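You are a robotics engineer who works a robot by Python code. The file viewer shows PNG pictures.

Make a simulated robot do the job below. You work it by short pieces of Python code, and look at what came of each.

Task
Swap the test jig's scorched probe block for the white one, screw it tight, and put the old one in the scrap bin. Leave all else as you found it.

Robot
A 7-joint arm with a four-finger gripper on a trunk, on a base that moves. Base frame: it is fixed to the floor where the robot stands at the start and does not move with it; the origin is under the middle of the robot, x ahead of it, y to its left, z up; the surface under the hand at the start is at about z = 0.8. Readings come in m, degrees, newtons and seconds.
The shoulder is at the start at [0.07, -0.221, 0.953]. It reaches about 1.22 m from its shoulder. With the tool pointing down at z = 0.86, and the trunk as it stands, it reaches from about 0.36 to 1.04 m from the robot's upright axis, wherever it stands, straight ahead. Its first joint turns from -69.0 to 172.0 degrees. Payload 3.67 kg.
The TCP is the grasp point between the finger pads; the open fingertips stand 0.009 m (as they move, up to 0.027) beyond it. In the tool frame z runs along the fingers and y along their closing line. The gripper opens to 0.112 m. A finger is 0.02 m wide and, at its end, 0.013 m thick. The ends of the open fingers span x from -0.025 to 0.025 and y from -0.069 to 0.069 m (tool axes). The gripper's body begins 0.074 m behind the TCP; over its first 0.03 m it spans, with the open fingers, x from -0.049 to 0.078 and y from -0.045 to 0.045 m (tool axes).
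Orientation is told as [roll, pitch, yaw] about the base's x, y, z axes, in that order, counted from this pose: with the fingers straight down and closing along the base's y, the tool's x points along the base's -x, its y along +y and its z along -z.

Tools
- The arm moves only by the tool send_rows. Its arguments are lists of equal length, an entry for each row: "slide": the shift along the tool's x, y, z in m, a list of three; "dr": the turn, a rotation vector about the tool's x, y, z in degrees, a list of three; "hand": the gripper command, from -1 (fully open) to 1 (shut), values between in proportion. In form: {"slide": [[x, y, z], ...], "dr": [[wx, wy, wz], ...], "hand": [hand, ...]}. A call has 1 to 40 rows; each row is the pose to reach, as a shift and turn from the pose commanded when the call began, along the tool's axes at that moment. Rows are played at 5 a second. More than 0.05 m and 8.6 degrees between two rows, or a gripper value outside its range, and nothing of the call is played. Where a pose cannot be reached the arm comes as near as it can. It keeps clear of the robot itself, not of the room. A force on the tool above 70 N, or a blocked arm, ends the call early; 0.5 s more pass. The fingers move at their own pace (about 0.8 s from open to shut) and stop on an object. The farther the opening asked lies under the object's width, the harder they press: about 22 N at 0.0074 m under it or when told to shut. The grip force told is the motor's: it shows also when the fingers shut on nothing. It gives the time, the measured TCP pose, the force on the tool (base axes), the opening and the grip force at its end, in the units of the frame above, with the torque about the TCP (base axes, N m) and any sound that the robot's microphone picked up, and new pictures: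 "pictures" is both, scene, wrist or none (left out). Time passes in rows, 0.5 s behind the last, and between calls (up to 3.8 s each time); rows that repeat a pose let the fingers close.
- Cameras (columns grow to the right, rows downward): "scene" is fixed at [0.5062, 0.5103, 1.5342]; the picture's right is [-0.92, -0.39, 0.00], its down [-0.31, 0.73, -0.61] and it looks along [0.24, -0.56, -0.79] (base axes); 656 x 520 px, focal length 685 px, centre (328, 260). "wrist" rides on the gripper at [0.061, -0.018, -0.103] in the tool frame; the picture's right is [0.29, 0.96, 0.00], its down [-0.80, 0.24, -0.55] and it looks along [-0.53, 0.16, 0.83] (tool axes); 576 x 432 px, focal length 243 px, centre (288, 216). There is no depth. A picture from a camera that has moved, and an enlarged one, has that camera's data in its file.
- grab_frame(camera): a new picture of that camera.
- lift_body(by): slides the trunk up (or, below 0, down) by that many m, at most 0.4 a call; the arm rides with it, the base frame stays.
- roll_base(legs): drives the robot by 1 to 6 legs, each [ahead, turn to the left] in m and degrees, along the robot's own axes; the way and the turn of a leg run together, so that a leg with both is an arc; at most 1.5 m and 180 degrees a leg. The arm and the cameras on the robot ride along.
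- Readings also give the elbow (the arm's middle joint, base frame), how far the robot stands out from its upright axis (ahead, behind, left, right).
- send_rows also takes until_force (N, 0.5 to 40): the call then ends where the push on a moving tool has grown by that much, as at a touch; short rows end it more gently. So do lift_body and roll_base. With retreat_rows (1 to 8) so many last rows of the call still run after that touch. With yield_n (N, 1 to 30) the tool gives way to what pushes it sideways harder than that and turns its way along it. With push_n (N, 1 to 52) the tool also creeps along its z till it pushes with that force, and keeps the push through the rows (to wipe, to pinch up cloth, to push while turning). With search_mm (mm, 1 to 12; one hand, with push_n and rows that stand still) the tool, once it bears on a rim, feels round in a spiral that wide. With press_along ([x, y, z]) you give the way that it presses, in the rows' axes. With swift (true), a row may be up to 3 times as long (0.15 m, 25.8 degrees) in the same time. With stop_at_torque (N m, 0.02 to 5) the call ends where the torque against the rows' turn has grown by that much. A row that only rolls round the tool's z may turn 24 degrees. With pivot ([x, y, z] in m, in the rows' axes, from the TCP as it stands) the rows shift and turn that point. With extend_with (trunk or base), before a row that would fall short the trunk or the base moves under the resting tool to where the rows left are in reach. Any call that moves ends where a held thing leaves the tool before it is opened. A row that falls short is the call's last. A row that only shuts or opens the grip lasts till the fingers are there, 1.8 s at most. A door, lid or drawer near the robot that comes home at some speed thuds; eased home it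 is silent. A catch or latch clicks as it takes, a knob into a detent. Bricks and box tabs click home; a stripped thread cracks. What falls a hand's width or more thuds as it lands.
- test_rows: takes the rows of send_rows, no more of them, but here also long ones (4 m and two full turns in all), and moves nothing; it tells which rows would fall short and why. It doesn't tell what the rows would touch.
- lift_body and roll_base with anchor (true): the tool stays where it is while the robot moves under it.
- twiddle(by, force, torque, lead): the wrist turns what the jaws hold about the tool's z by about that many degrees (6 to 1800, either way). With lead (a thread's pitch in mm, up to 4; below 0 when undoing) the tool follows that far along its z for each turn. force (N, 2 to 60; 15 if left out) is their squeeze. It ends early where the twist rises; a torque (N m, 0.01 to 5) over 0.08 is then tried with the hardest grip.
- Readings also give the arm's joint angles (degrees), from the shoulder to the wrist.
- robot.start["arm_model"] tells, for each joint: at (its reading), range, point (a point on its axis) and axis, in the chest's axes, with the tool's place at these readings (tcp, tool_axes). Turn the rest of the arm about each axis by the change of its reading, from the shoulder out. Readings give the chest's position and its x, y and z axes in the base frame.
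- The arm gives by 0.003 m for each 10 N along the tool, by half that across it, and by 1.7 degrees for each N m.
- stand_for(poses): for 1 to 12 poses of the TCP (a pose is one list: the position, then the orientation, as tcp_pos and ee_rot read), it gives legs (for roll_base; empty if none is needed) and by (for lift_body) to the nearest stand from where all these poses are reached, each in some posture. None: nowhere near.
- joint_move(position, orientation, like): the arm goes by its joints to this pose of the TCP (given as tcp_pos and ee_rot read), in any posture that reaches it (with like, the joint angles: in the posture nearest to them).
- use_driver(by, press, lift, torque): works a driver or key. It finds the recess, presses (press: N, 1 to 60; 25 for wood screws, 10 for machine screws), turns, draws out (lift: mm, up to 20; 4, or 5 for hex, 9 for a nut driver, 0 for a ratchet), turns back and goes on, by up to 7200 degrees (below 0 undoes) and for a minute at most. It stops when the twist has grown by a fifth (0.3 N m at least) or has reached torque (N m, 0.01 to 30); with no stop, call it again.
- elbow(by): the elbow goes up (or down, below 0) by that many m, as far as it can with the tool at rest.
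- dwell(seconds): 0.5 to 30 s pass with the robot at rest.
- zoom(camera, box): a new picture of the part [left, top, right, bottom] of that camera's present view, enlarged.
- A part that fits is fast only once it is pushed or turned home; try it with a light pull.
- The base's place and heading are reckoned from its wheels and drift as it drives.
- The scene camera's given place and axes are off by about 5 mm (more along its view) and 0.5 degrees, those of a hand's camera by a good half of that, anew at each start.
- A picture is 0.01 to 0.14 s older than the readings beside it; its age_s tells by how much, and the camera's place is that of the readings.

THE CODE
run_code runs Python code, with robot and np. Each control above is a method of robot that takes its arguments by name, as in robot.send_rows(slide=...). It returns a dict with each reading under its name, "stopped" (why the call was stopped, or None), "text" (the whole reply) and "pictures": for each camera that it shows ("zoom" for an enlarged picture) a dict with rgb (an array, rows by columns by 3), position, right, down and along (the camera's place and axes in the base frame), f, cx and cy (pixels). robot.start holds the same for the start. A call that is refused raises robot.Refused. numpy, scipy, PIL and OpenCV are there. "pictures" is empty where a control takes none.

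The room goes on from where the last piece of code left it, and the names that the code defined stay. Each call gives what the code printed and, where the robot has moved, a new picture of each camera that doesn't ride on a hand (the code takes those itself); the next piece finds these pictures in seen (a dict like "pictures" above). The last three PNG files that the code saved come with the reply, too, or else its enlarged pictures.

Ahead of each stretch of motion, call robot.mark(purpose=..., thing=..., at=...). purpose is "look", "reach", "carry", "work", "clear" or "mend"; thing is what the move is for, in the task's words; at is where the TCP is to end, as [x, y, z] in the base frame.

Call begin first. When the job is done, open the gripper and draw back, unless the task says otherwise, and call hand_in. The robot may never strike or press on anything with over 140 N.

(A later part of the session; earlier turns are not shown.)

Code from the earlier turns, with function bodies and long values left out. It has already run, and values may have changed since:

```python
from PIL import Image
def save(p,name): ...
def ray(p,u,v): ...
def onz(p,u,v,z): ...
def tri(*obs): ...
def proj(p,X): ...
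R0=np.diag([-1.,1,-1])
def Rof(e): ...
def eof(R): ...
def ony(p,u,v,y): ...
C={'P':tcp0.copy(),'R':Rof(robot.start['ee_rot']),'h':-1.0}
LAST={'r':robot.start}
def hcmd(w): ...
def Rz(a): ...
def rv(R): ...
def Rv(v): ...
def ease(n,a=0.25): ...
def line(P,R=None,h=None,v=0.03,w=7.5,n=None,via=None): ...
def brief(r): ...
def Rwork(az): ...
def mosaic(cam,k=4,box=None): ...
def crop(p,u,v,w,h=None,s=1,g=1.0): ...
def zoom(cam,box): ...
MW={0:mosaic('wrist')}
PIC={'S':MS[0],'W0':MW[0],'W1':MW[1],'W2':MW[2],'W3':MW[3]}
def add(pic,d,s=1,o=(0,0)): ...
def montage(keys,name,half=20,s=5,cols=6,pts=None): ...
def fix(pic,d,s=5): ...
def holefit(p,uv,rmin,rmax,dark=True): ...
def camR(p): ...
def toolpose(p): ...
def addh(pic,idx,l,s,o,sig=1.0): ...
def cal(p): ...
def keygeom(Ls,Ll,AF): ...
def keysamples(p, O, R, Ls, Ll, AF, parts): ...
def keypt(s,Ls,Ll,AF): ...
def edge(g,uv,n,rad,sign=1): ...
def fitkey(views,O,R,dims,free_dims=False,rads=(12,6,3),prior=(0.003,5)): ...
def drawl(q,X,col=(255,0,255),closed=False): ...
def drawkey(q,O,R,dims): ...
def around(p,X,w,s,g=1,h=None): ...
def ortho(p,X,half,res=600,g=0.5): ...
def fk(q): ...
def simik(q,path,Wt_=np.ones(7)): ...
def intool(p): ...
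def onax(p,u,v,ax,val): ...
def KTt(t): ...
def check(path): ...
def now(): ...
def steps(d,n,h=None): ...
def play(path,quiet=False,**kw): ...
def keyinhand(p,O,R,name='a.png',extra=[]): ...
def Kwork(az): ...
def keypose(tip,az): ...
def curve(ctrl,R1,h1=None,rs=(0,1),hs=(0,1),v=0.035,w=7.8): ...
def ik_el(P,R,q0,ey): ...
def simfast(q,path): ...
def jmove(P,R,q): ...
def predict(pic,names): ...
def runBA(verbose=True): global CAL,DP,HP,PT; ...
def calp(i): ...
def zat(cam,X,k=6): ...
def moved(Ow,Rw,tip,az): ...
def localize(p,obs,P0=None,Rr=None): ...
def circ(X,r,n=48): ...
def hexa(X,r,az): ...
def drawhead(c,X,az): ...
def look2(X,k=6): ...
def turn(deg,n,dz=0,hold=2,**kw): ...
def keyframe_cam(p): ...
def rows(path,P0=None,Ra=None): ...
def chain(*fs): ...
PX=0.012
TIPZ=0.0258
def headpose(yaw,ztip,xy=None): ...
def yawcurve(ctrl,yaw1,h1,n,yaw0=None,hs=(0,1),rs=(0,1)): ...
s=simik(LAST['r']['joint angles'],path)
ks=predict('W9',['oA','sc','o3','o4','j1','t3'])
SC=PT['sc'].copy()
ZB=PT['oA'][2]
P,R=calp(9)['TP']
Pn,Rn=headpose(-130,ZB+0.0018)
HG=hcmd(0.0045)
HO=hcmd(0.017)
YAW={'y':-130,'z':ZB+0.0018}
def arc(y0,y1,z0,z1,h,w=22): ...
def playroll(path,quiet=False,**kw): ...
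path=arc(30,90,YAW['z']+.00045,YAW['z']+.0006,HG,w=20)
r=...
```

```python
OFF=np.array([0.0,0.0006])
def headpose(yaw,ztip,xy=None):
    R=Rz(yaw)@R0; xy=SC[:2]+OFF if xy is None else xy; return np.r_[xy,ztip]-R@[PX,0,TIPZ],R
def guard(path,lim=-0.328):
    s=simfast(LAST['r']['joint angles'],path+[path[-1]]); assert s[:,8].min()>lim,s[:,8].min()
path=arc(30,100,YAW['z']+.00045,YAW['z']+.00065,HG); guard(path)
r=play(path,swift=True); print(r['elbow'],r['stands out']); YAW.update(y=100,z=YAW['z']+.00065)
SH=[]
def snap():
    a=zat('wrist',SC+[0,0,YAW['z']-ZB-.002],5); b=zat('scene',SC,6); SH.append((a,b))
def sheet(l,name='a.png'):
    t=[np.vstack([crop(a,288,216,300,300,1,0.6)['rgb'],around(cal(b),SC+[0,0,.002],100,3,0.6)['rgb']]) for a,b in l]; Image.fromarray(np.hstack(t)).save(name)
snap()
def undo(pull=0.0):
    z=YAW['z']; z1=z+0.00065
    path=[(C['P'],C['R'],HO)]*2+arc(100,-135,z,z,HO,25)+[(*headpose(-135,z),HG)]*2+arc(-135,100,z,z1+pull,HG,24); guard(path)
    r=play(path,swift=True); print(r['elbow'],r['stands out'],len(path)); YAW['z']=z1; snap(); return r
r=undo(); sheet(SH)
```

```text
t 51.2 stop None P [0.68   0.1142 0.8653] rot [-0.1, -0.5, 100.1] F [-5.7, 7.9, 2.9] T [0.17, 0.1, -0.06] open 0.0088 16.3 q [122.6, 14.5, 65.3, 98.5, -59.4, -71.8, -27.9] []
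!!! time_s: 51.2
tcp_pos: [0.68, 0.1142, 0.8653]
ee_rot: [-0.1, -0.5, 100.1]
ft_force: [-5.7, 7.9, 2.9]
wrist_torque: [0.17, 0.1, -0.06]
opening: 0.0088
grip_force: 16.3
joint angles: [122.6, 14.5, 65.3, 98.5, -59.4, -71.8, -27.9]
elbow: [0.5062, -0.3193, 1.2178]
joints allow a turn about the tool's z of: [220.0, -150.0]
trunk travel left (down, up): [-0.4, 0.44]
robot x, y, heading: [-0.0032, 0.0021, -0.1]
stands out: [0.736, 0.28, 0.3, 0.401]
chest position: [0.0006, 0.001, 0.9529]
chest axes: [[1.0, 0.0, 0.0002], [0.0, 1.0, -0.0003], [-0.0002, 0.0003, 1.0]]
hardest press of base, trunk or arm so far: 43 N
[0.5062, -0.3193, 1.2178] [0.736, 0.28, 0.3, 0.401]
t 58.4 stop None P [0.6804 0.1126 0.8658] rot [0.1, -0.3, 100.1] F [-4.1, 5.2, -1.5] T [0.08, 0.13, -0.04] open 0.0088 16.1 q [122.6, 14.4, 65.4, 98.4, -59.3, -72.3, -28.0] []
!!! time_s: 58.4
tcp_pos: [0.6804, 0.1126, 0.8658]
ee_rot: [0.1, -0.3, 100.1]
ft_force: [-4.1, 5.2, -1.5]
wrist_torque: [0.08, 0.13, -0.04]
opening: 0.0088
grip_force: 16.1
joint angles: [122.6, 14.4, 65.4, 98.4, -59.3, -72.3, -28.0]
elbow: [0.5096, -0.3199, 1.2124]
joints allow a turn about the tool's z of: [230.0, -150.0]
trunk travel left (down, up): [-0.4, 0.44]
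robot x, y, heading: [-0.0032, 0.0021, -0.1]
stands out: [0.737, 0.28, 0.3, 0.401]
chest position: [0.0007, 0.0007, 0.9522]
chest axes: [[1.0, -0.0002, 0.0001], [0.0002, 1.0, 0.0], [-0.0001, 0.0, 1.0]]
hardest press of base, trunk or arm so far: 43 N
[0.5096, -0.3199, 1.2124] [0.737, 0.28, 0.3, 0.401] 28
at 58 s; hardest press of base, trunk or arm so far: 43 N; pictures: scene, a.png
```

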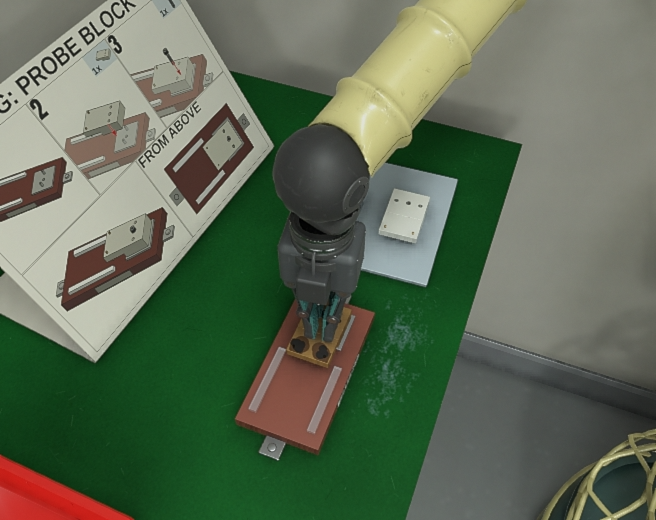

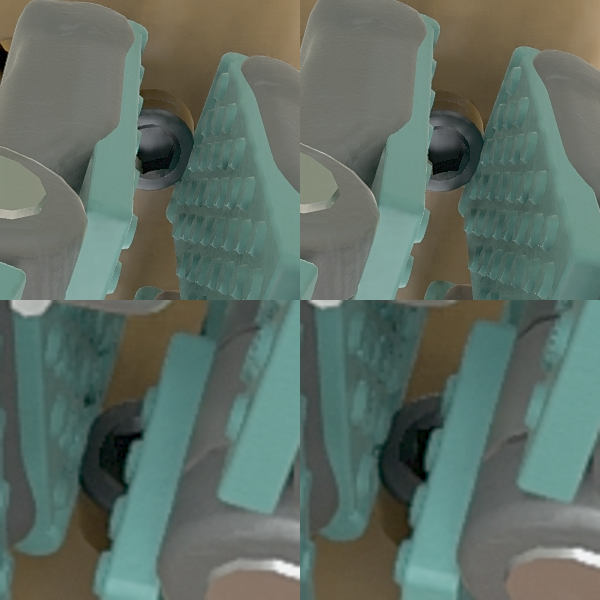

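```python
def play(path,quiet=False,**kw):
    r=robot.send_rows(**rows(path),**kw); LAST['r']=r
    if r['stopped']:
        full=[(C['P'],C['R'],C['h'])]+list(path); Pm=np.array(r['tcp_pos']); Rm=Rof(r['ee_rot']); best=None
        for a,b in zip(full,full[1:]):
            d=rv(a[1].T@b[1])
            for s in np.linspace(0,1,21):
                p=a[0]*(1-s)+b[0]*s; R=a[1]@Rv(d*s); e=(np.linalg.norm(p-Pm)/.0007)**2+(np.linalg.norm(rv(R.T@Rm))/.2)**2
                if best is None or e<best[0]: best=(e,p,R,b[2])
        C.update(P=best[1],R=best[2],h=best[3])
    else: C.update(P=path[-1][0].copy(),R=path[-1][1].copy(),h=path[-1][2])
    if not quiet: brief(r)
    if 'leant' in r['text'] or r['stands out'][3]>0.412: print('!!!',r['text'])
    return r
for i in range(5):
    r=undo(0.0002)
    if r['stopped'] or r['opening']<0.008: break
sheet(SH[-5:])
```

```text
t 65.6 stop None P [0.6803 0.1128 0.8661] rot [-0.2, -0.2, 100.1] F [-3.6, 3.6, -0.7] T [0.09, 0.1, -0.07] open 0.0088 15.8 q [122.5, 14.5, 65.7, 98.5, -59.8, -72.4, -27.6] []
[0.5097, -0.322, 1.2127] [0.735, 0.28, 0.3, 0.402] 28
t 72.8 stop None P [0.6809 0.1141 0.8677] rot [0.0, -0.2, 100.1] F [-5.9, 2.5, 0.4] T [0.08, 0.14, -0.03] open 0.0088 16.3 q [122.2, 14.6, 66.2, 98.3, -59.8, -72.9, -27.7] []
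[0.5132, -0.3205, 1.2135] [0.736, 0.28, 0.3, 0.402] 28
t 80.2 stop None P [0.6805 0.1136 0.8675] rot [-0.1, -0.5, 100.2] F [-2.9, 5.9, 0.4] T [0.1, 0.06, -0.06] open 0.0088 16.4 q [122.1, 14.9, 66.5, 98.4, -59.9, -73.0, -27.7] []
[0.5089, -0.3212, 1.2071] [0.736, 0.28, 0.3, 0.404] 28
t 87.5 stop None P [0.6812 0.1142 0.869 ] rot [0.0, -0.4, 100.2] F [-4.6, 3.9, -0.2] T [0.1, 0.13, 0.0] open 0.0088 16.2 q [121.9, 14.8, 66.7, 98.2, -60.0, -73.3, -27.7] []
[0.5126, -0.3224, 1.2094] [0.737, 0.28, 0.3, 0.404] 28
t 94.7 stop None P [0.6811 0.1139 0.8693] rot [-0.1, -0.2, 100.4] F [-2.3, 5.3, 0.2] T [0.14, 0.05, -0.01] open 0.0088 15.6 q [121.8, 14.9, 67.0, 98.4, -60.5, -73.5, -27.5] []
[0.5112, -0.3229, 1.2086] [0.735, 0.28, 0.3, 0.405] 28
at 95 s; hardest press of base, trunk or arm so far: 43 N; pictures: scene, a.png
```

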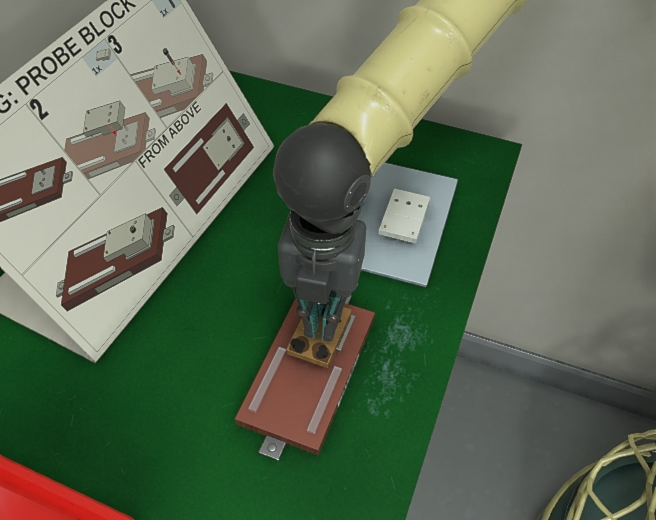

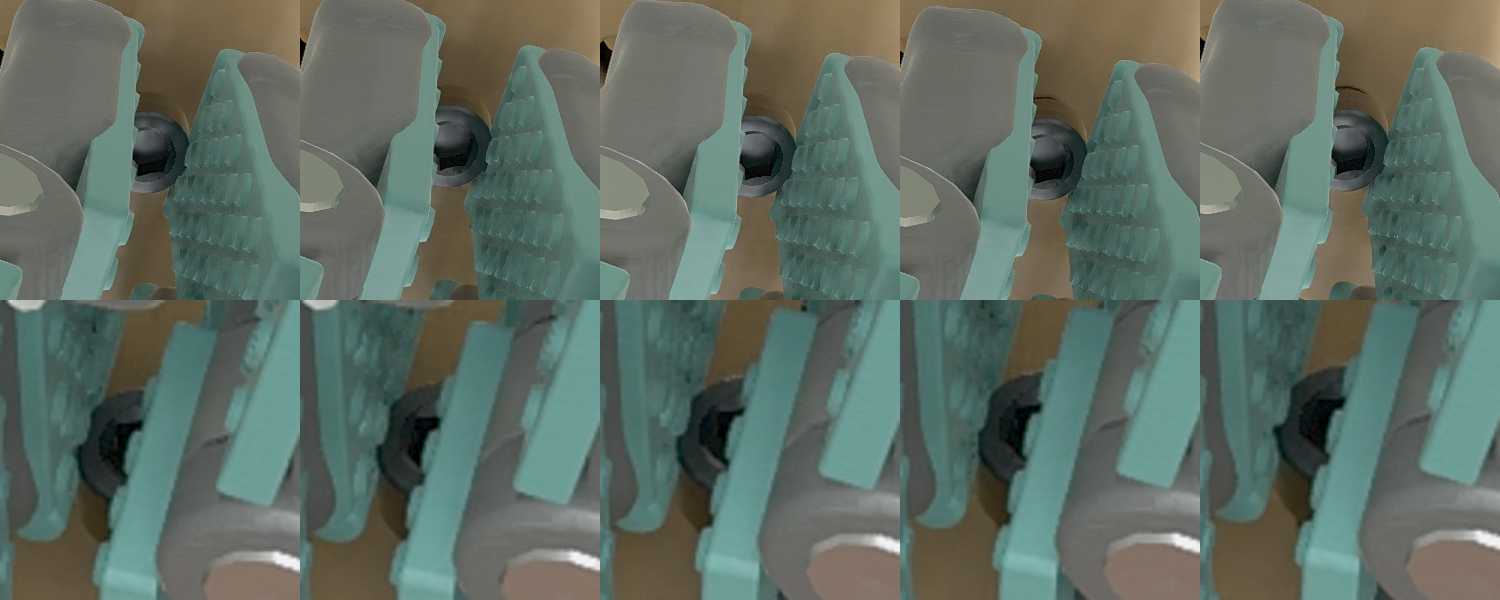

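```python
for i in range(4):
    r=undo(0.0012)
    if r['stopped'] or r['opening']<0.008 or r['ft_force'][2]>-1.0 or np.hypot(*r['ft_force'][:2])<2: break
print(YAW['z']-ZB-.0018); sheet(SH[-5:])
```

```text
t 102.4 stop None P [0.6801 0.1131 0.8713] rot [0.1, -0.2, 100.3] F [-3.7, 4.1, 0.5] T [0.09, 0.07, -0.06] open 0.0088 15.9 q [121.5, 15.1, 67.4, 98.1, -60.4, -74.2, -27.6] []
[0.5128, -0.3235, 1.2044] [0.737, 0.28, 0.3, 0.406] 28
0.00520000000000034
at 102 s; hardest press of base, trunk or arm so far: 43 N; pictures: scene, a.png
```

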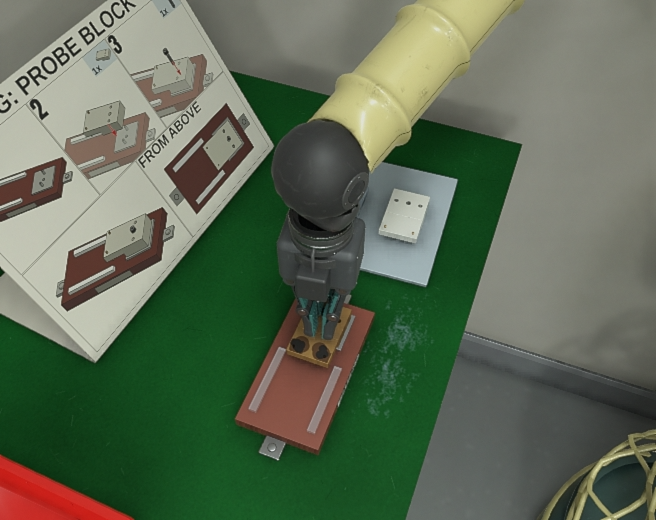

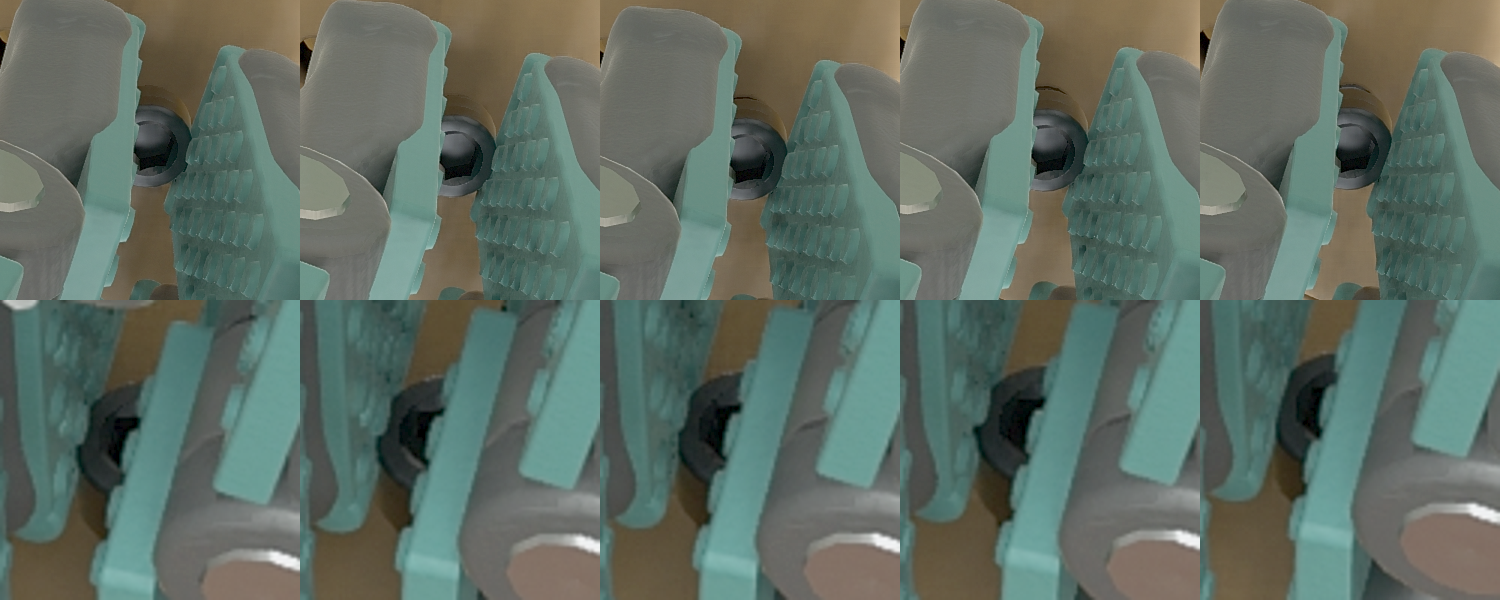

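```python
r=play(steps([-0.0005,0.0005,0.005],5)+steps([-0.0005,0.0005,0.005],1)*2,until_force=7); snap(); sheet(SH[-3:])
```

```text
t 104.0 stop None P [0.6808 0.1139 0.876 ] rot [0.0, 0.0, 100.0] F [0.1, -1.1, -0.6] T [0.02, 0.02, 0.02] open 0.0088 15.8 q [122.0, 15.0, 67.4, 98.0, -60.1, -74.3, -27.4] ['mean force: [0.3, 0.21, -0.07]']
at 104 s; hardest press of base, trunk or arm so far: 43 N; pictures: scene, a.png
```

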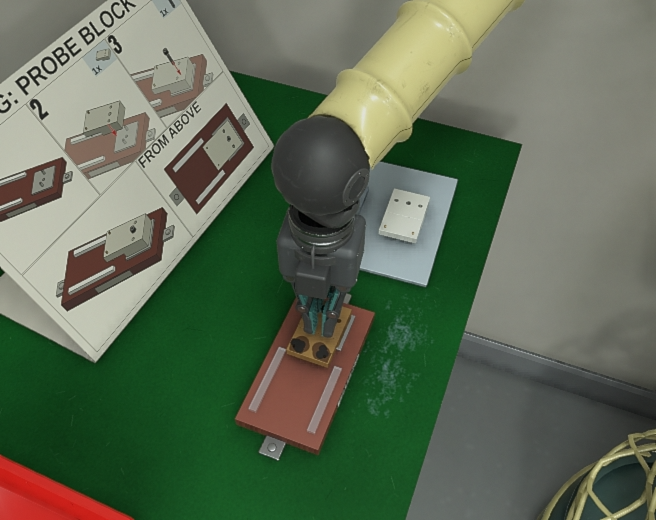

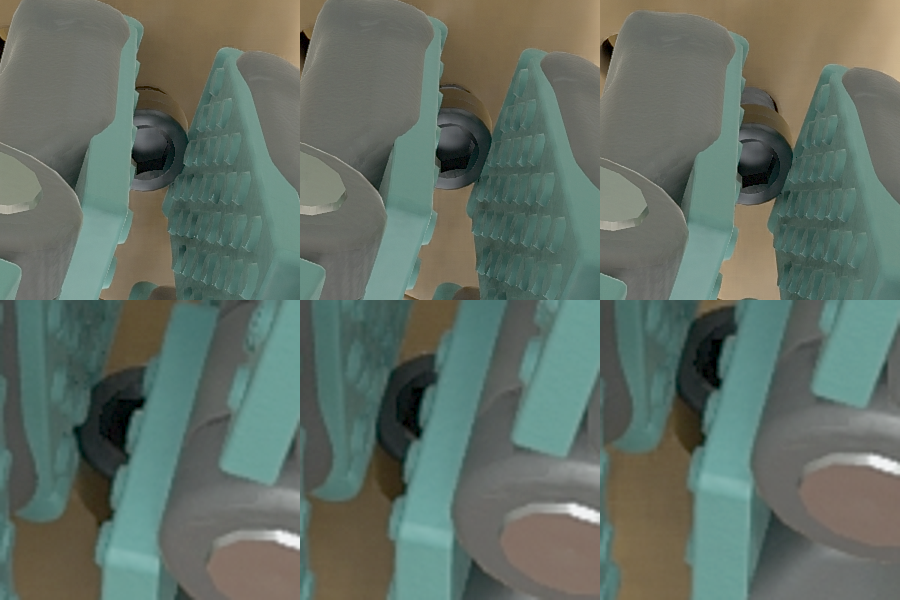

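```python
robot.mark(purpose='clear',thing='screw, left loose in the scorched block',at=(C['P']-[0,0,.006]).tolist())
r=play(steps([0,0,-0.006],4),until_force=4)
BY=2.05
def blockpose(hole,yawb,ztop,flip=0):
    R=Rz(90+yawb+flip)@R0; return np.r_[hole[:2],ztop+0.012]+Rz(yawb)@[0,.012,0],R
HJ=(PT['oA']+PT['oB'])/2; print(HJ,SC)
Pb,Rb=blockpose(HJ+[-.0005,.001,0],BY,ZB); HB=hcmd(0.066)
robot.mark(purpose='reach',thing='scorched probe block',at=Pb.tolist())
path=chain(lambda:[(C['P'],C['R'],hcmd(.04))]*2,lambda:line(Pb+[0,0,.018],Rb,HB,n=3),lambda:line(Pb,Rb,HB,n=4)); guard(path,-0.335)
r=play(path)
MW[10]=mosaic('wrist'); PIC['W10']=MW[10]; save(crop(MW[10],1152,864,2304,1728,0.5),'a.png'); save(zat('scene',SC,4),'b.png')
```

```text
t 105.6 stop stopped in row 4: the force on the tool changed by as much as was asked; the commanded pose now lies on the row's line, as far along as the tool got P [0.6803 0.1137 0.8695] rot [0.0, 0.0, 100.0] F [0.2, 0.8, 1.0] T [-0.01, 0.01, -0.02] open 0.0088 15.6 q [121.8, 14.8, 67.1, 98.2, -60.2, -73.9, -27.3] []
[0.6826 0.1014 0.8363] [0.6826 0.1012 0.8421]
t 107.9 stop None P [0.6819 0.114  0.8509] rot [0.2, -0.3, 92.0] F [0.5, 0.4, 0.6] T [0.0, 0.02, 0.01] open 0.0663 0.0 q [122.1, 14.0, 64.5, 98.5, -59.9, -71.0, -19.7] []
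at 108 s; hardest press of base, trunk or arm so far: 43 N; pictures: scene, a.png, b.png
```

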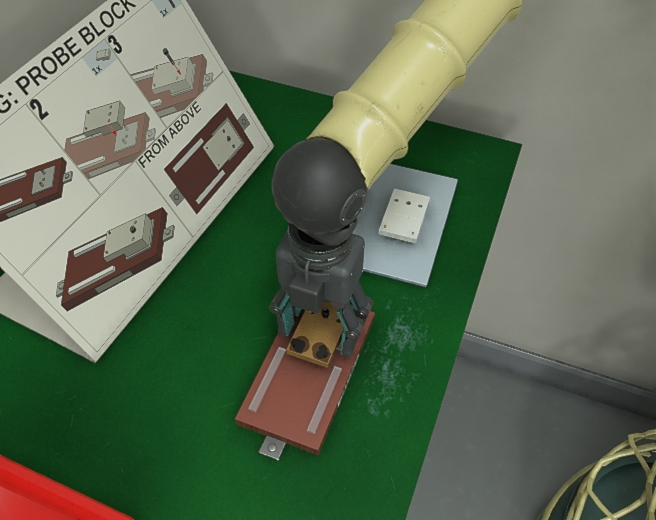

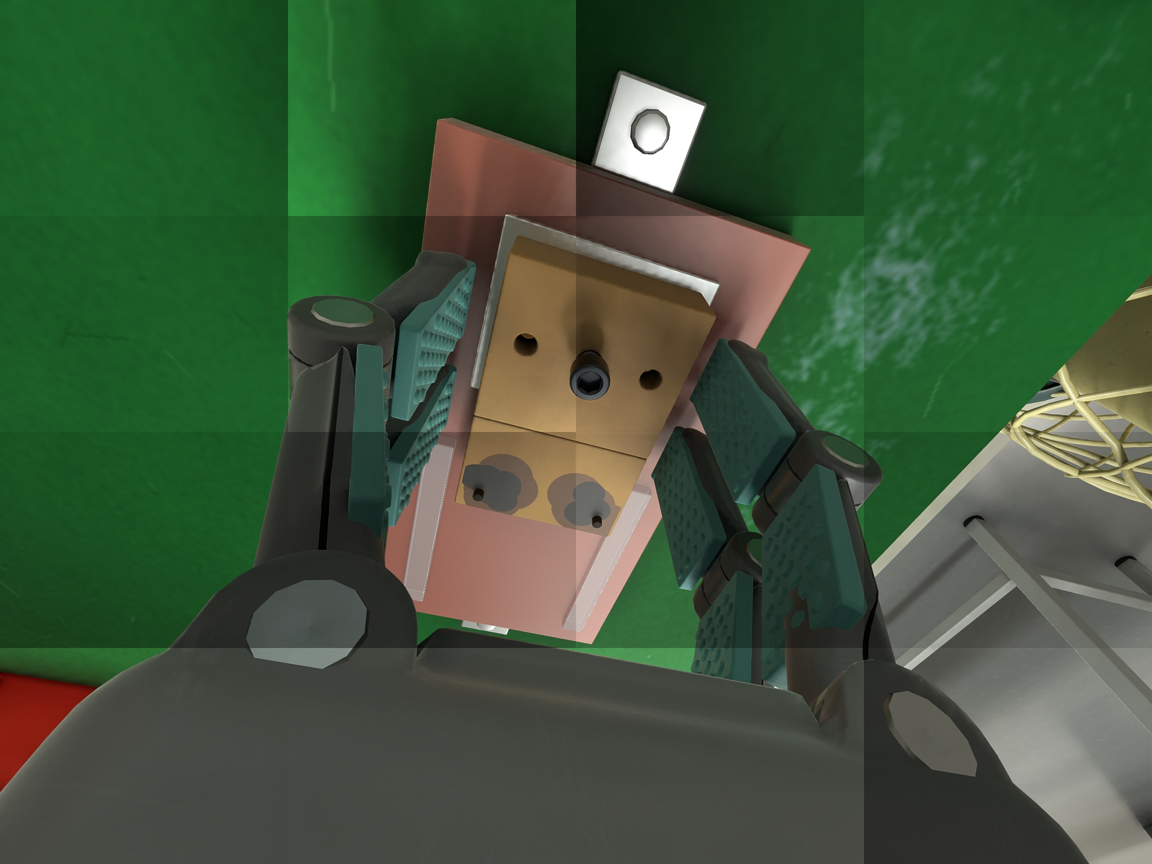

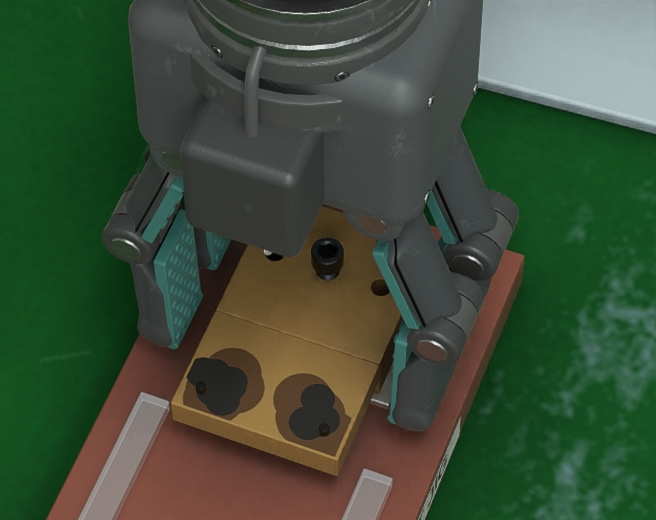

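```python
ks=predict('W10',['oA','oB','o1','o2','o3','o4','j1','j2','j3','b1']); montage(ks,'a.png',half=40,s=2.5); print(toolpose(MW[10])[0],C['P'])
```

```text
[0.6824 0.1134 0.8498] [0.6816 0.1144 0.8483]
at 108 s; hardest press of base, trunk or arm so far: 43 N; pictures: a.png
```

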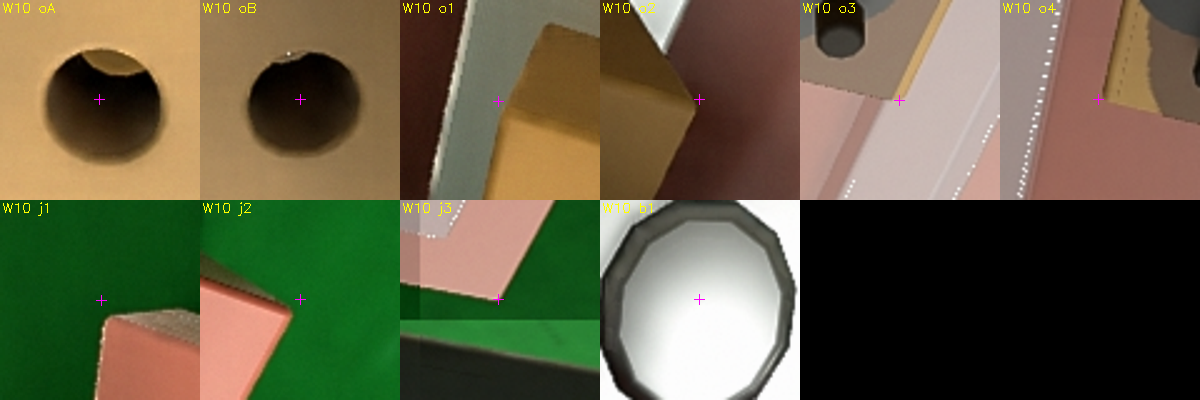

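```python
fix('W10',dict(oA=(4,6),oB=(4,4),o1=(3,7),o2=(-3,8),o3=(-2,2),o4=(2,2),j1=(4,17),j2=(-6,13),j3=(0,1),b1=(1,16)),2.5)
runBA(False); P,R=calp(10)['TP']; print(DP[10],P-C['P'],eof(R),CAL); SC=PT['sc'].copy(); HJ=(PT['oA']+PT['oB'])/2; print(HJ)
C['P']=C['P']+np.array([0,0,(P-C['P'])[2]]); dx=R@[0,(R.T@(HJ-P))[1],0]; print('block in tool',R.T@(HJ-P))
Pb=C['P']+[dx[0],dx[1],-0.001]
robot.mark(purpose='carry',thing='scorched probe block off the jig',at=[0.795,0.135,0.831])
r=play([(Pb,Rb,hcmd(0.044))]*3); Pseat=C['P'].copy()
r=play([(Pb+[0,0,z],Rb,C['h']) for z in(.001,.003,.006,.009,.012,.016,.02,.025,.03,.035)],until_force=12)
save(zoom('wrist',[150,20,450,330]),'a.png'); save(zat('scene',SC,4),'b.png')
```

```text
[ 0.0002 -0.0004  0.0003 -0.0291 -0.006   0.0168] [ 0.0009 -0.0015  0.0019] [ 0.1329 -0.2134 91.9634] [ 0.0026  0.0006  0.0021 -0.1293 -0.3037 -0.5165 -0.0023  0.0004 -0.0037 -0.1257 -0.1318 -0.1904]
[0.6825 0.1014 0.8361]
block in tool [0.0116 0.0005 0.014 ]
t 108.6 stop None P [0.6819 0.1136 0.8492] rot [0.2, -0.3, 92.0] F [0.2, -0.7, 1.6] T [0.0, -0.01, 0.0] open 0.0521 16.4 q [122.1, 14.1, 64.4, 98.7, -60.0, -70.9, -19.6] ['mean force: [-0.16, 0.24, 0.7]']
t 110.3 stop stopped in row 6: the force on the tool changed by as much as was asked; the commanded pose now lies on the row's line, as far along as the tool got P [0.6819 0.1142 0.8535] rot [0.2, -0.4, 92.0] F [-0.3, 0.7, -0.6] T [-0.02, -0.02, -0.01] open 0.0521 22.1 q [122.2, 14.2, 64.8, 98.5, -59.8, -71.4, -19.7] []
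at 110 s; hardest press of base, trunk or arm so far: 43 N; pictures: scene, a.png, b.png
```

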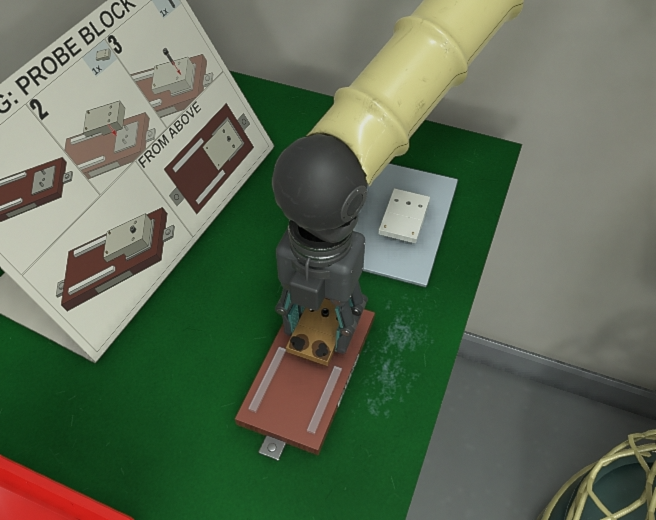

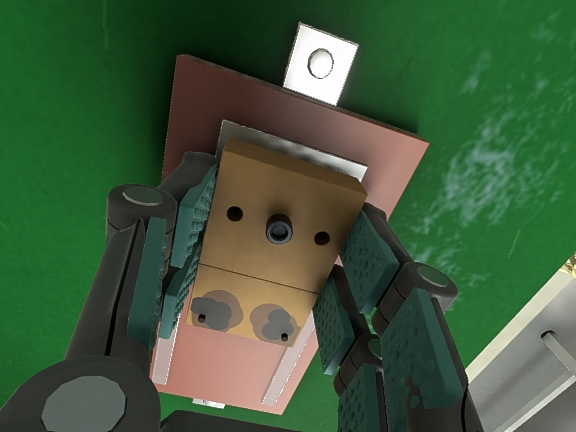

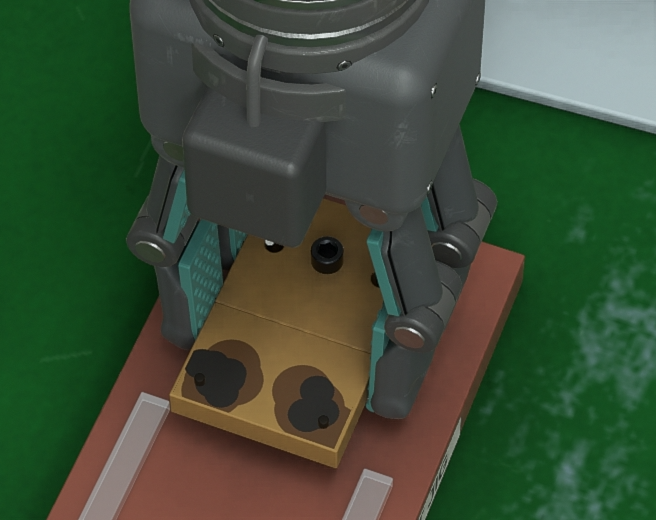

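```python
print(r['text'])
Zs=zat('scene',SC,6)
c=around(cal(Zs),SC+[0,0,.003],120,6,0.6); drawhead(c,SC+[0,0,.005],0); save(c,'a.png')
c=around(calp(10),SC+[0,0,.003],160,4.5,0.6); drawhead(c,SC+[0,0,.005],0); save(c,'b.png')
c=around(cal(Zs),SC+[0,0.03,0],460,2,0.6); drawl(c,np.array([PT[n] for n in('o1','o2','o3','o4')])+[0,0,.005],closed=True); save(c,'c.png')
```

```text
time_s: 110.3
tcp_pos: [0.6819, 0.1142, 0.8535]
ee_rot: [0.2, -0.4, 92.0]
ft_force: [-0.3, 0.7, -0.6]
wrist_torque: [-0.02, -0.02, -0.01]
opening: 0.0521
grip_force: 22.1
joint angles: [122.2, 14.2, 64.8, 98.5, -59.8, -71.4, -19.7]
elbow: [0.5115, -0.314, 1.2097]
joints allow a turn about the tool's z of: [220.0, -160.0]
trunk travel left (down, up): [-0.398, 0.442]
robot x, y, heading: [-0.0032, 0.0021, -0.1]
stands out: [0.738, 0.28, 0.3, 0.4]
chest position: [-0.0004, -0.0009, 0.9486]
chest axes: [[1.0, 0.0, -0.0001], [0.0, 1.0, 0.0003], [0.0001, -0.0003, 1.0]]
hardest press of base, trunk or arm so far: 43 N
stopped in row 6: the force on the tool changed by as much as was asked; the commanded pose now lies on the row's line, as far along as the tool got
at 110 s; hardest press of base, trunk or arm so far: 43 N; pictures: a.png, b.png, c.png
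```

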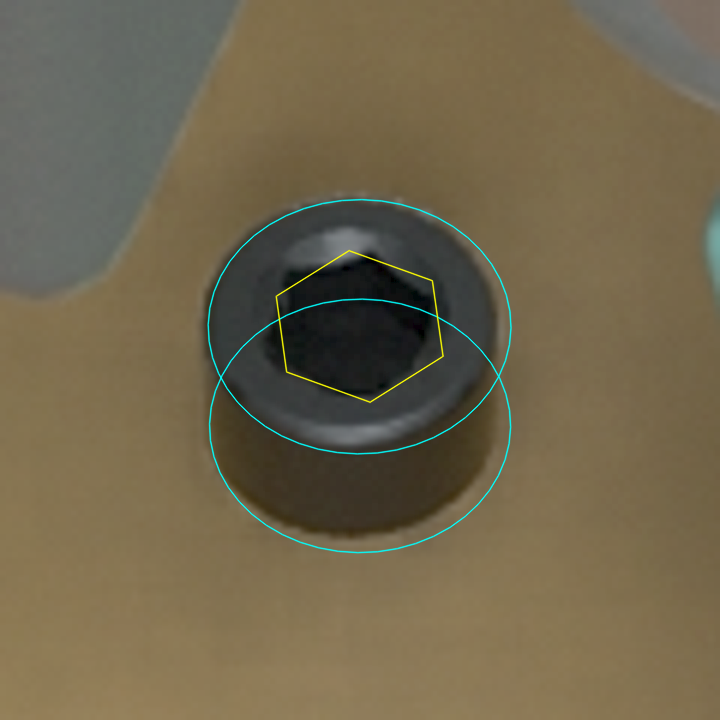

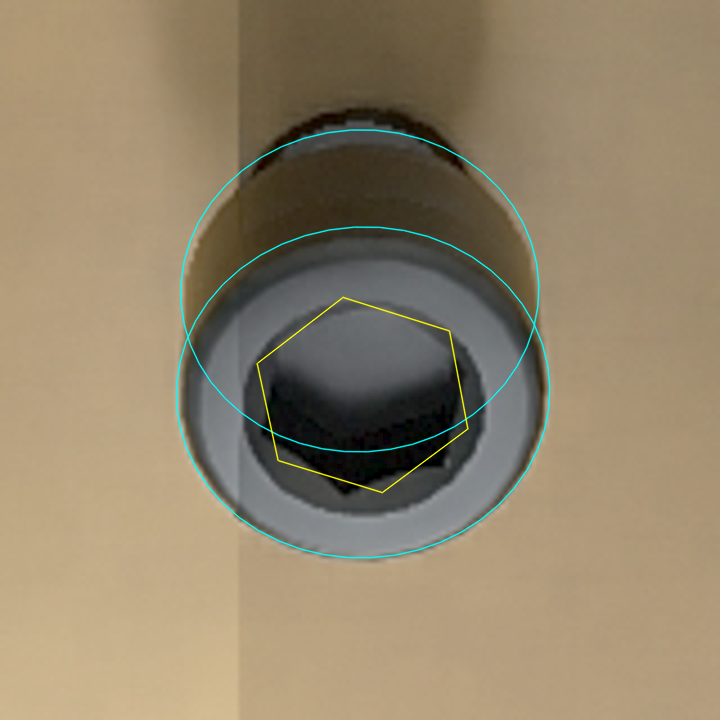

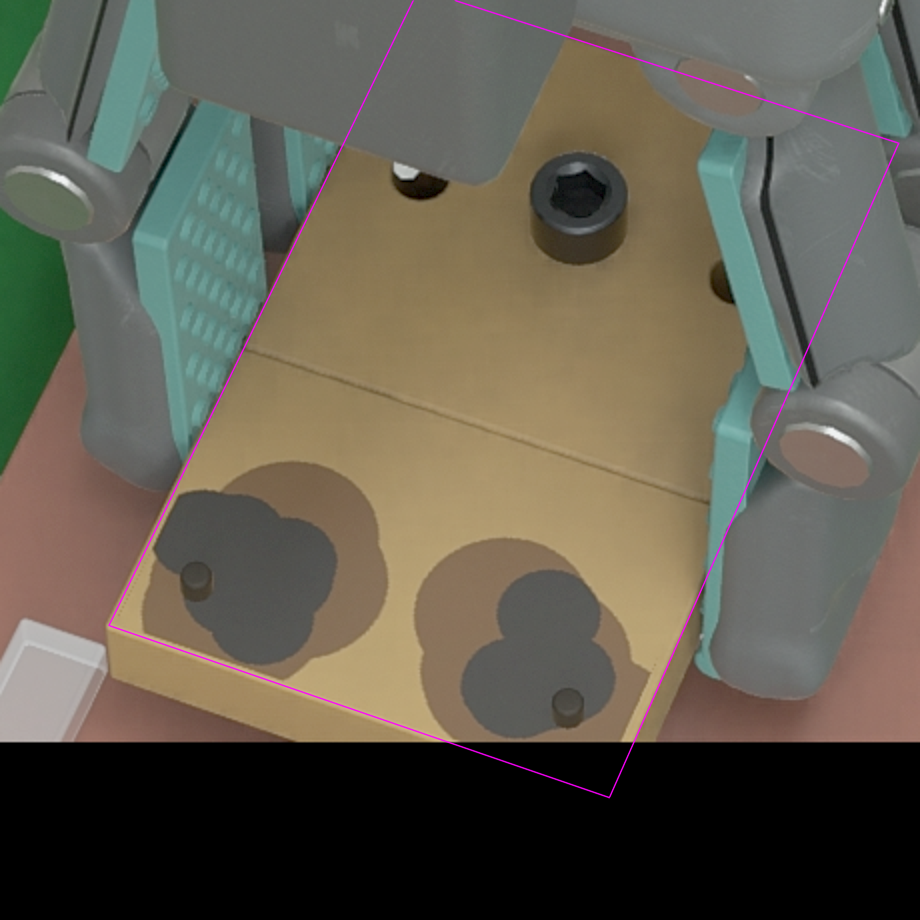

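```python
robot.mark(purpose='mend',thing='screw caught its thread again: take it right out',at=headpose(95,ZB+0.04)[0].tolist())
r=play(steps([0,0,-0.0055],4),until_force=4)
zt_=ZB+0.0052+0.0015
Pn,Rn=headpose(-50,zt_)
path=chain(lambda:[(C['P'],C['R'],HB)]*2,lambda:line(headpose(92,zt_+.004)[0],headpose(92,zt_)[1],HB,n=3),
  lambda:[(p,R,HB+(HO-HB)*min(1,(i+1)/6)) for i,(p,R,h) in enumerate(arc(92,-50,zt_+.004,zt_,HO,24))]); guard(path,-0.335)
r=play(path,swift=True); YAW['z']=zt_; snap(); sheet(SH[-2:])
def headintool(p,z=None):
    q=intool(p); return q
q=intool(zat('wrist',SC+[0,0,.005],5)); c=crop(q,288,216,400,400,2,0.6); drawl(c,circ([PX,0,TIPZ-.0045],.0048),closed=True); save(c,'b.png')
```

```text
t 111.3 stop None P [0.6814 0.1132 0.8492] rot [0.2, -0.3, 92.0] F [-0.2, -0.4, 0.2] T [0.01, 0.03, 0.02] open 0.0521 21.7 q [122.1, 14.1, 64.5, 98.6, -60.0, -71.1, -19.7] []
t 114.8 stop None P [0.6924 0.0911 0.8691] rot [0.1, 0.3, -50.2] F [0.2, 0.1, -0.2] T [0.01, 0.01, -0.04] open 0.0171 0.1 q [141.3, 2.1, 39.9, 98.2, -30.8, -55.4, 101.2] []
at 115 s; hardest press of base, trunk or arm so far: 43 N; pictures: scene, a.png, b.png
```

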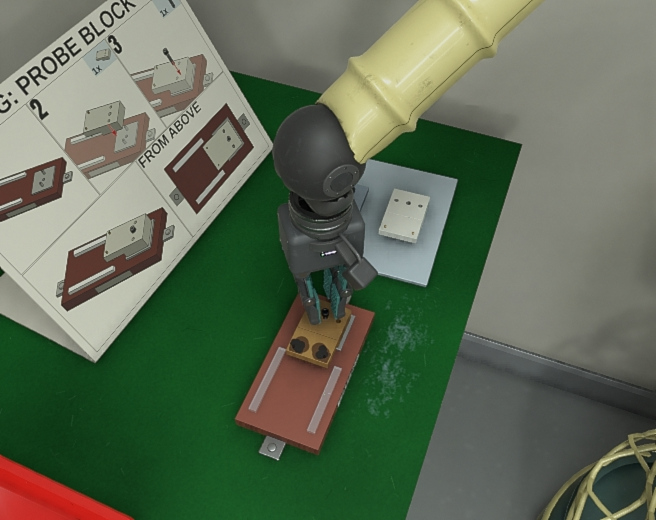

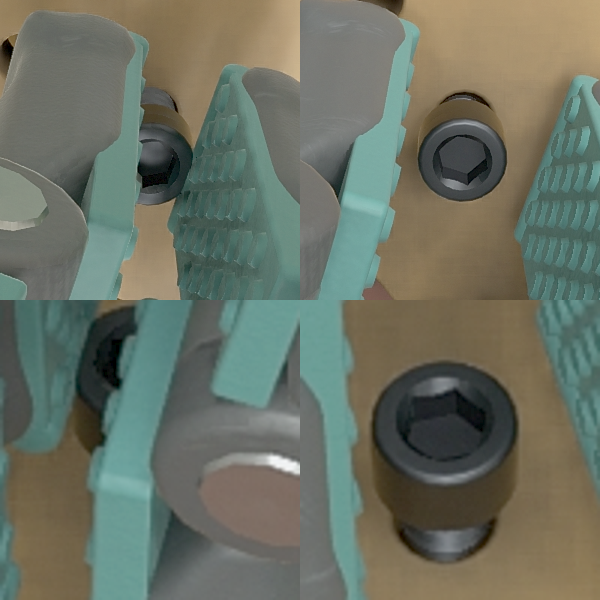

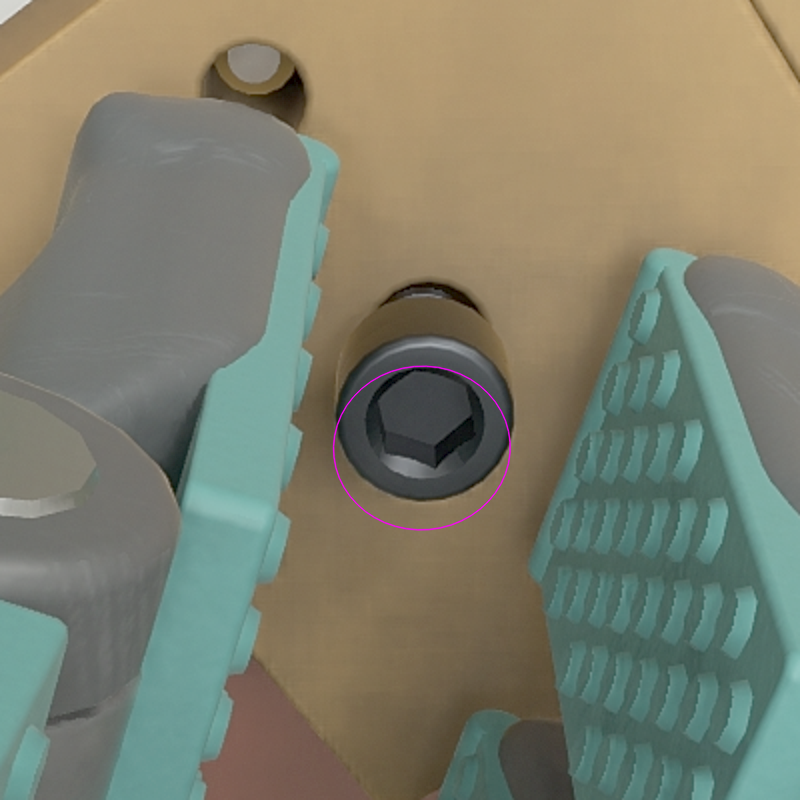

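```python
C['P']=C['P']+np.array([0.0011,-0.0013,0]); HG=hcmd(0.003)
path=[(*headpose(-50,zt_),HG)]*3+arc(-50,92,zt_,zt_+.0025,HG,20); guard(path,-0.335)
r=play(path,swift=True)
P0=C['P'].copy()
r=play([(P0+[-.0003,.0003,z],C['R'],HG) for z in(.002,.005,.01,.015,.02,.025,.03)],until_force=8)
snap(); sheet(SH[-2:]); save(zat('scene',SC+[0,0,.01],5),'b.png')
```

```text
t 117.9 stop None P [0.6815 0.1146 0.8722] rot [0.0, -0.1, 92.1] F [0.0, -0.6, -0.5] T [0.0, 0.0, -0.02] open 0.0099 15.2 q [123.0, 14.3, 65.8, 98.0, -59.1, -73.0, -20.1] []
t 120.1 stop None P [0.6814 0.1158 0.9011] rot [0.0, -0.2, 92.1] F [-0.6, -0.6, -0.8] T [0.0, 0.03, -0.01] open 0.0099 14.8 q [124.7, 14.4, 66.6, 97.0, -57.0, -74.7, -21.2] []
at 120 s; hardest press of base, trunk or arm so far: 43 N; pictures: scene, a.png, b.png
```

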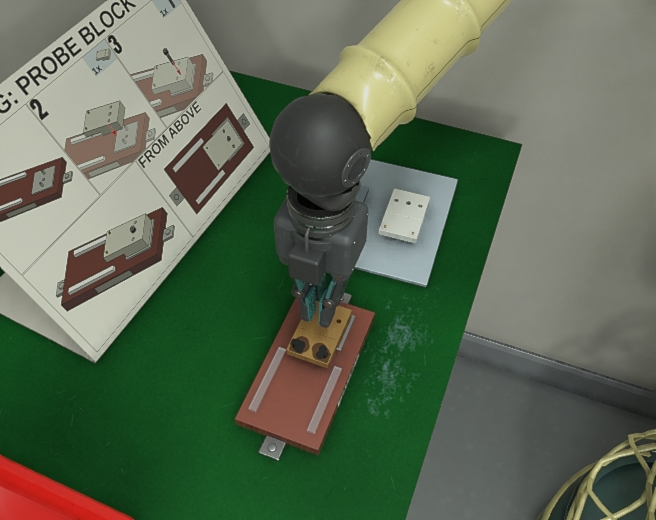

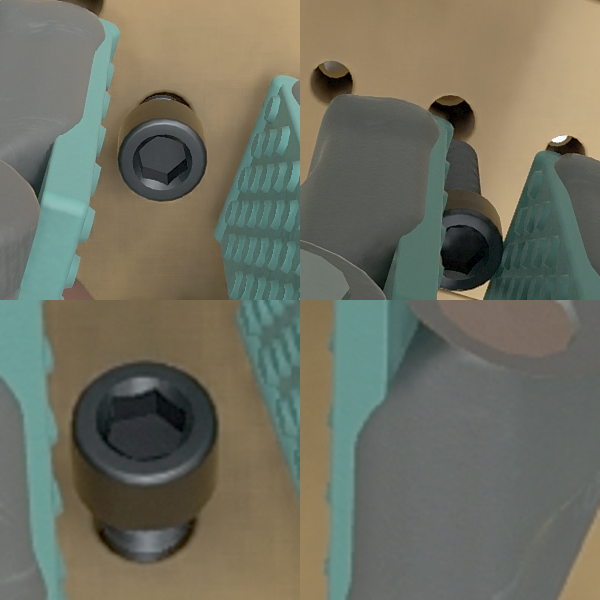

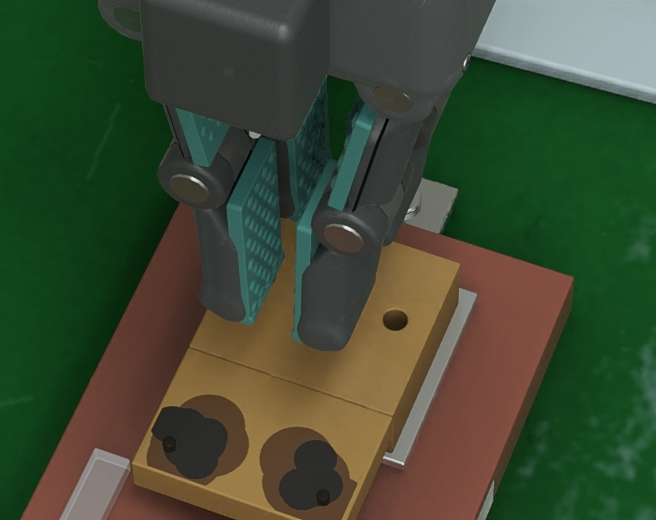

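```python
MW[11]=mosaic('wrist',box=[144,0,432,324]); PIC['W11']=MW[11]
WC=PT['wC'].copy(); print(WC)
Pn,Rn=headpose(103,WC[2]+0.055,WC[:2]); q0=np.array(LAST['r']['joint angles'])
for ey in(-0.2,-0.26):
    qt=ik_el(Pn,Rn,q0,ey); print(qt)
    for s in np.linspace(0,1,9):
        p,Rc,J,e=fk(q0+(qt-q0)*s); print('   ',p+Rc@[PX,0,TIPZ+.027],eof(Rc),e)
```

```text
[ 0.6536 -0.1219  0.8243]
[159.4785  -1.5526  11.832  112.4978  -3.6479 -47.1605 -88.9181]
    [0.6798 0.1031 0.8506] [ 0.1024 -0.116  92.1646] [ 0.4986 -0.3184  1.2317]
    [0.6602 0.0902 0.8333] [ 3.1975  1.3933 97.5926] [ 0.4807 -0.3025  1.262 ]
    [0.6458 0.0711 0.8197] [  5.9483   2.0723 101.6065] [ 0.46   -0.2869  1.2911]
    [0.6364 0.0473 0.8108] [  7.9718   2.0972 104.2535] [ 0.4367 -0.2717  1.3186]
    [0.632  0.0197 0.8069] [  8.9713   1.6894 105.6592] [ 0.4108 -0.2568  1.3444]
    [ 0.6323 -0.0112  0.8087] [  8.7443   1.0759 106.0181] [ 0.3826 -0.2422  1.3683]
    [ 0.6366 -0.0449  0.8165] [  7.1791   0.4679 105.5593] [ 0.3521 -0.2279  1.39  ]
    [ 0.6442 -0.0817  0.8309] [  4.2478   0.0542 104.5002] [ 0.3195 -0.2139  1.4094]
    [ 0.6536 -0.1219  0.8523] [  0.   0. 103.] [ 0.2851 -0.2     1.4262]
[157.6624   5.4342  17.3117 112.4988 -15.2131 -48.4341 -78.5776]
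    [0.6798 0.1031 0.8506] [ 0.1024 -0.116  92.1646] [ 0.4986 -0.3184  1.2317]
    [0.6671 0.0865 0.8383] [ 2.002   1.1639 96.5387] [ 0.4807 -0.3101  1.2599]
    [0.6577 0.0653 0.8288] [ 3.7238  1.8818 99.9048] [ 0.4607 -0.3021  1.2871]
    [0.6513 0.0404 0.8226] [  5.0246   2.11   102.3   ] [ 0.4385 -0.2944  1.313 ]
    [0.6478 0.0126 0.8202] [  5.7043   1.9562 103.7938] [ 0.4143 -0.2871  1.3375]
    [ 0.6467 -0.0178  0.8218] [  5.6142   1.5448 104.4875] [ 0.3882 -0.28    1.3604]
    [ 0.6477 -0.0504  0.8276] [  4.6574   1.0023 104.5042] [ 0.3602 -0.2731  1.3817]
    [ 0.6503 -0.0851  0.8377] [  2.7864   0.4503 103.9711] [ 0.3303 -0.2665  1.4012]
    [ 0.6536 -0.1219  0.8523] [  0.   0. 103.] [ 0.2988 -0.26    1.4186]
at 120 s; hardest press of base, trunk or arm so far: 43 N; pictures: 386_zoom.png, 387_zoom.png, 388_zoom.png
```

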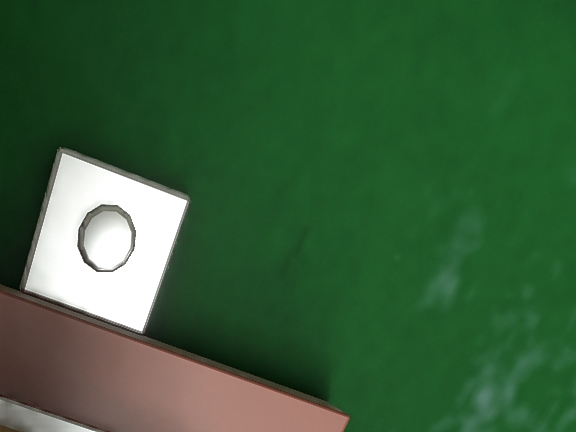

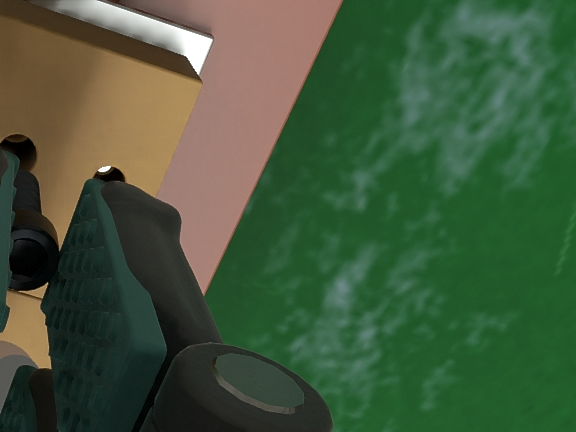

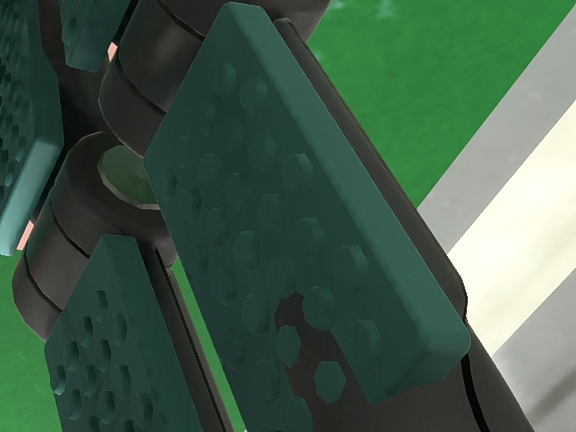

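```python
robot.mark(purpose='carry',thing='screw to the white block',at=headpose(103,WC[2]+0.01,WC[:2])[0].tolist())
path=line(C['P']+[0,0,.045],v=0.025); s=simik(LAST['r']['joint angles'],path); print(s[:,8]); assert s[:,8].min()>-0.33; q0=s[-1,:7]
Pn,Rn=headpose(103,WC[2]+0.065,WC[:2]); qt=ik_el(Pn,Rn,q0,-0.23)
t=np.array([(lambda t:t[0]+t[1]@[PX,0,TIPZ+.027])(fk(q0+(qt-q0)*s)) for s in np.linspace(0,1,9)]); print(t); assert t[:,2].min()>0.838
r=play(path); r=jmove(Pn,Rn,qt)
r=play(line(headpose(103,WC[2]+0.034,WC[:2])[0],v=0.012))
MW[12]=mosaic('wrist',box=[144,0,432,324]); PIC['W12']=MW[12]; Zs=zat('scene',WC+[0,0,.015],6); Zw_=zat('wrist',WC+[0,0,.015],6)
save(crop(MW[12],576,648,1152,1296,0.8),'a.png'); save(crop(Zs,328,260,656,520,1.5,0.7),'b.png'); save(crop(Zw_,288,216,576,432,1.6,0.6),'c.png')
```

```text
[-0.3189 -0.3194]
[[ 0.6822  0.1022  0.8935]
 [ 0.6663  0.09    0.8743]
 [ 0.6545  0.0716  0.8583]
 [ 0.6465  0.0483  0.8462]
 [ 0.6423  0.0209  0.8388]
 [ 0.6416 -0.0101  0.8363]
 [ 0.6437 -0.0443  0.8392]
 [ 0.6481 -0.0815  0.8478]
 [ 0.6536 -0.1219  0.8623]]
Traceback (most recent call last):
  File "code55", line 5, in <module>
    t=np.array([(lambda t:t[0]+t[1]@[PX,0,TIPZ+.027])(fk(q0+(qt-q0)*s)) for s in np.linspace(0,1,9)]); print(t); assert t[:,2].min()>0.838
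                                                                                                                        ^^^^^^^^^^^^^^^^^^
AssertionError
at 120 s; hardest press of base, trunk or arm so far: 43 N; pictures: none, as the robot has not moved
```

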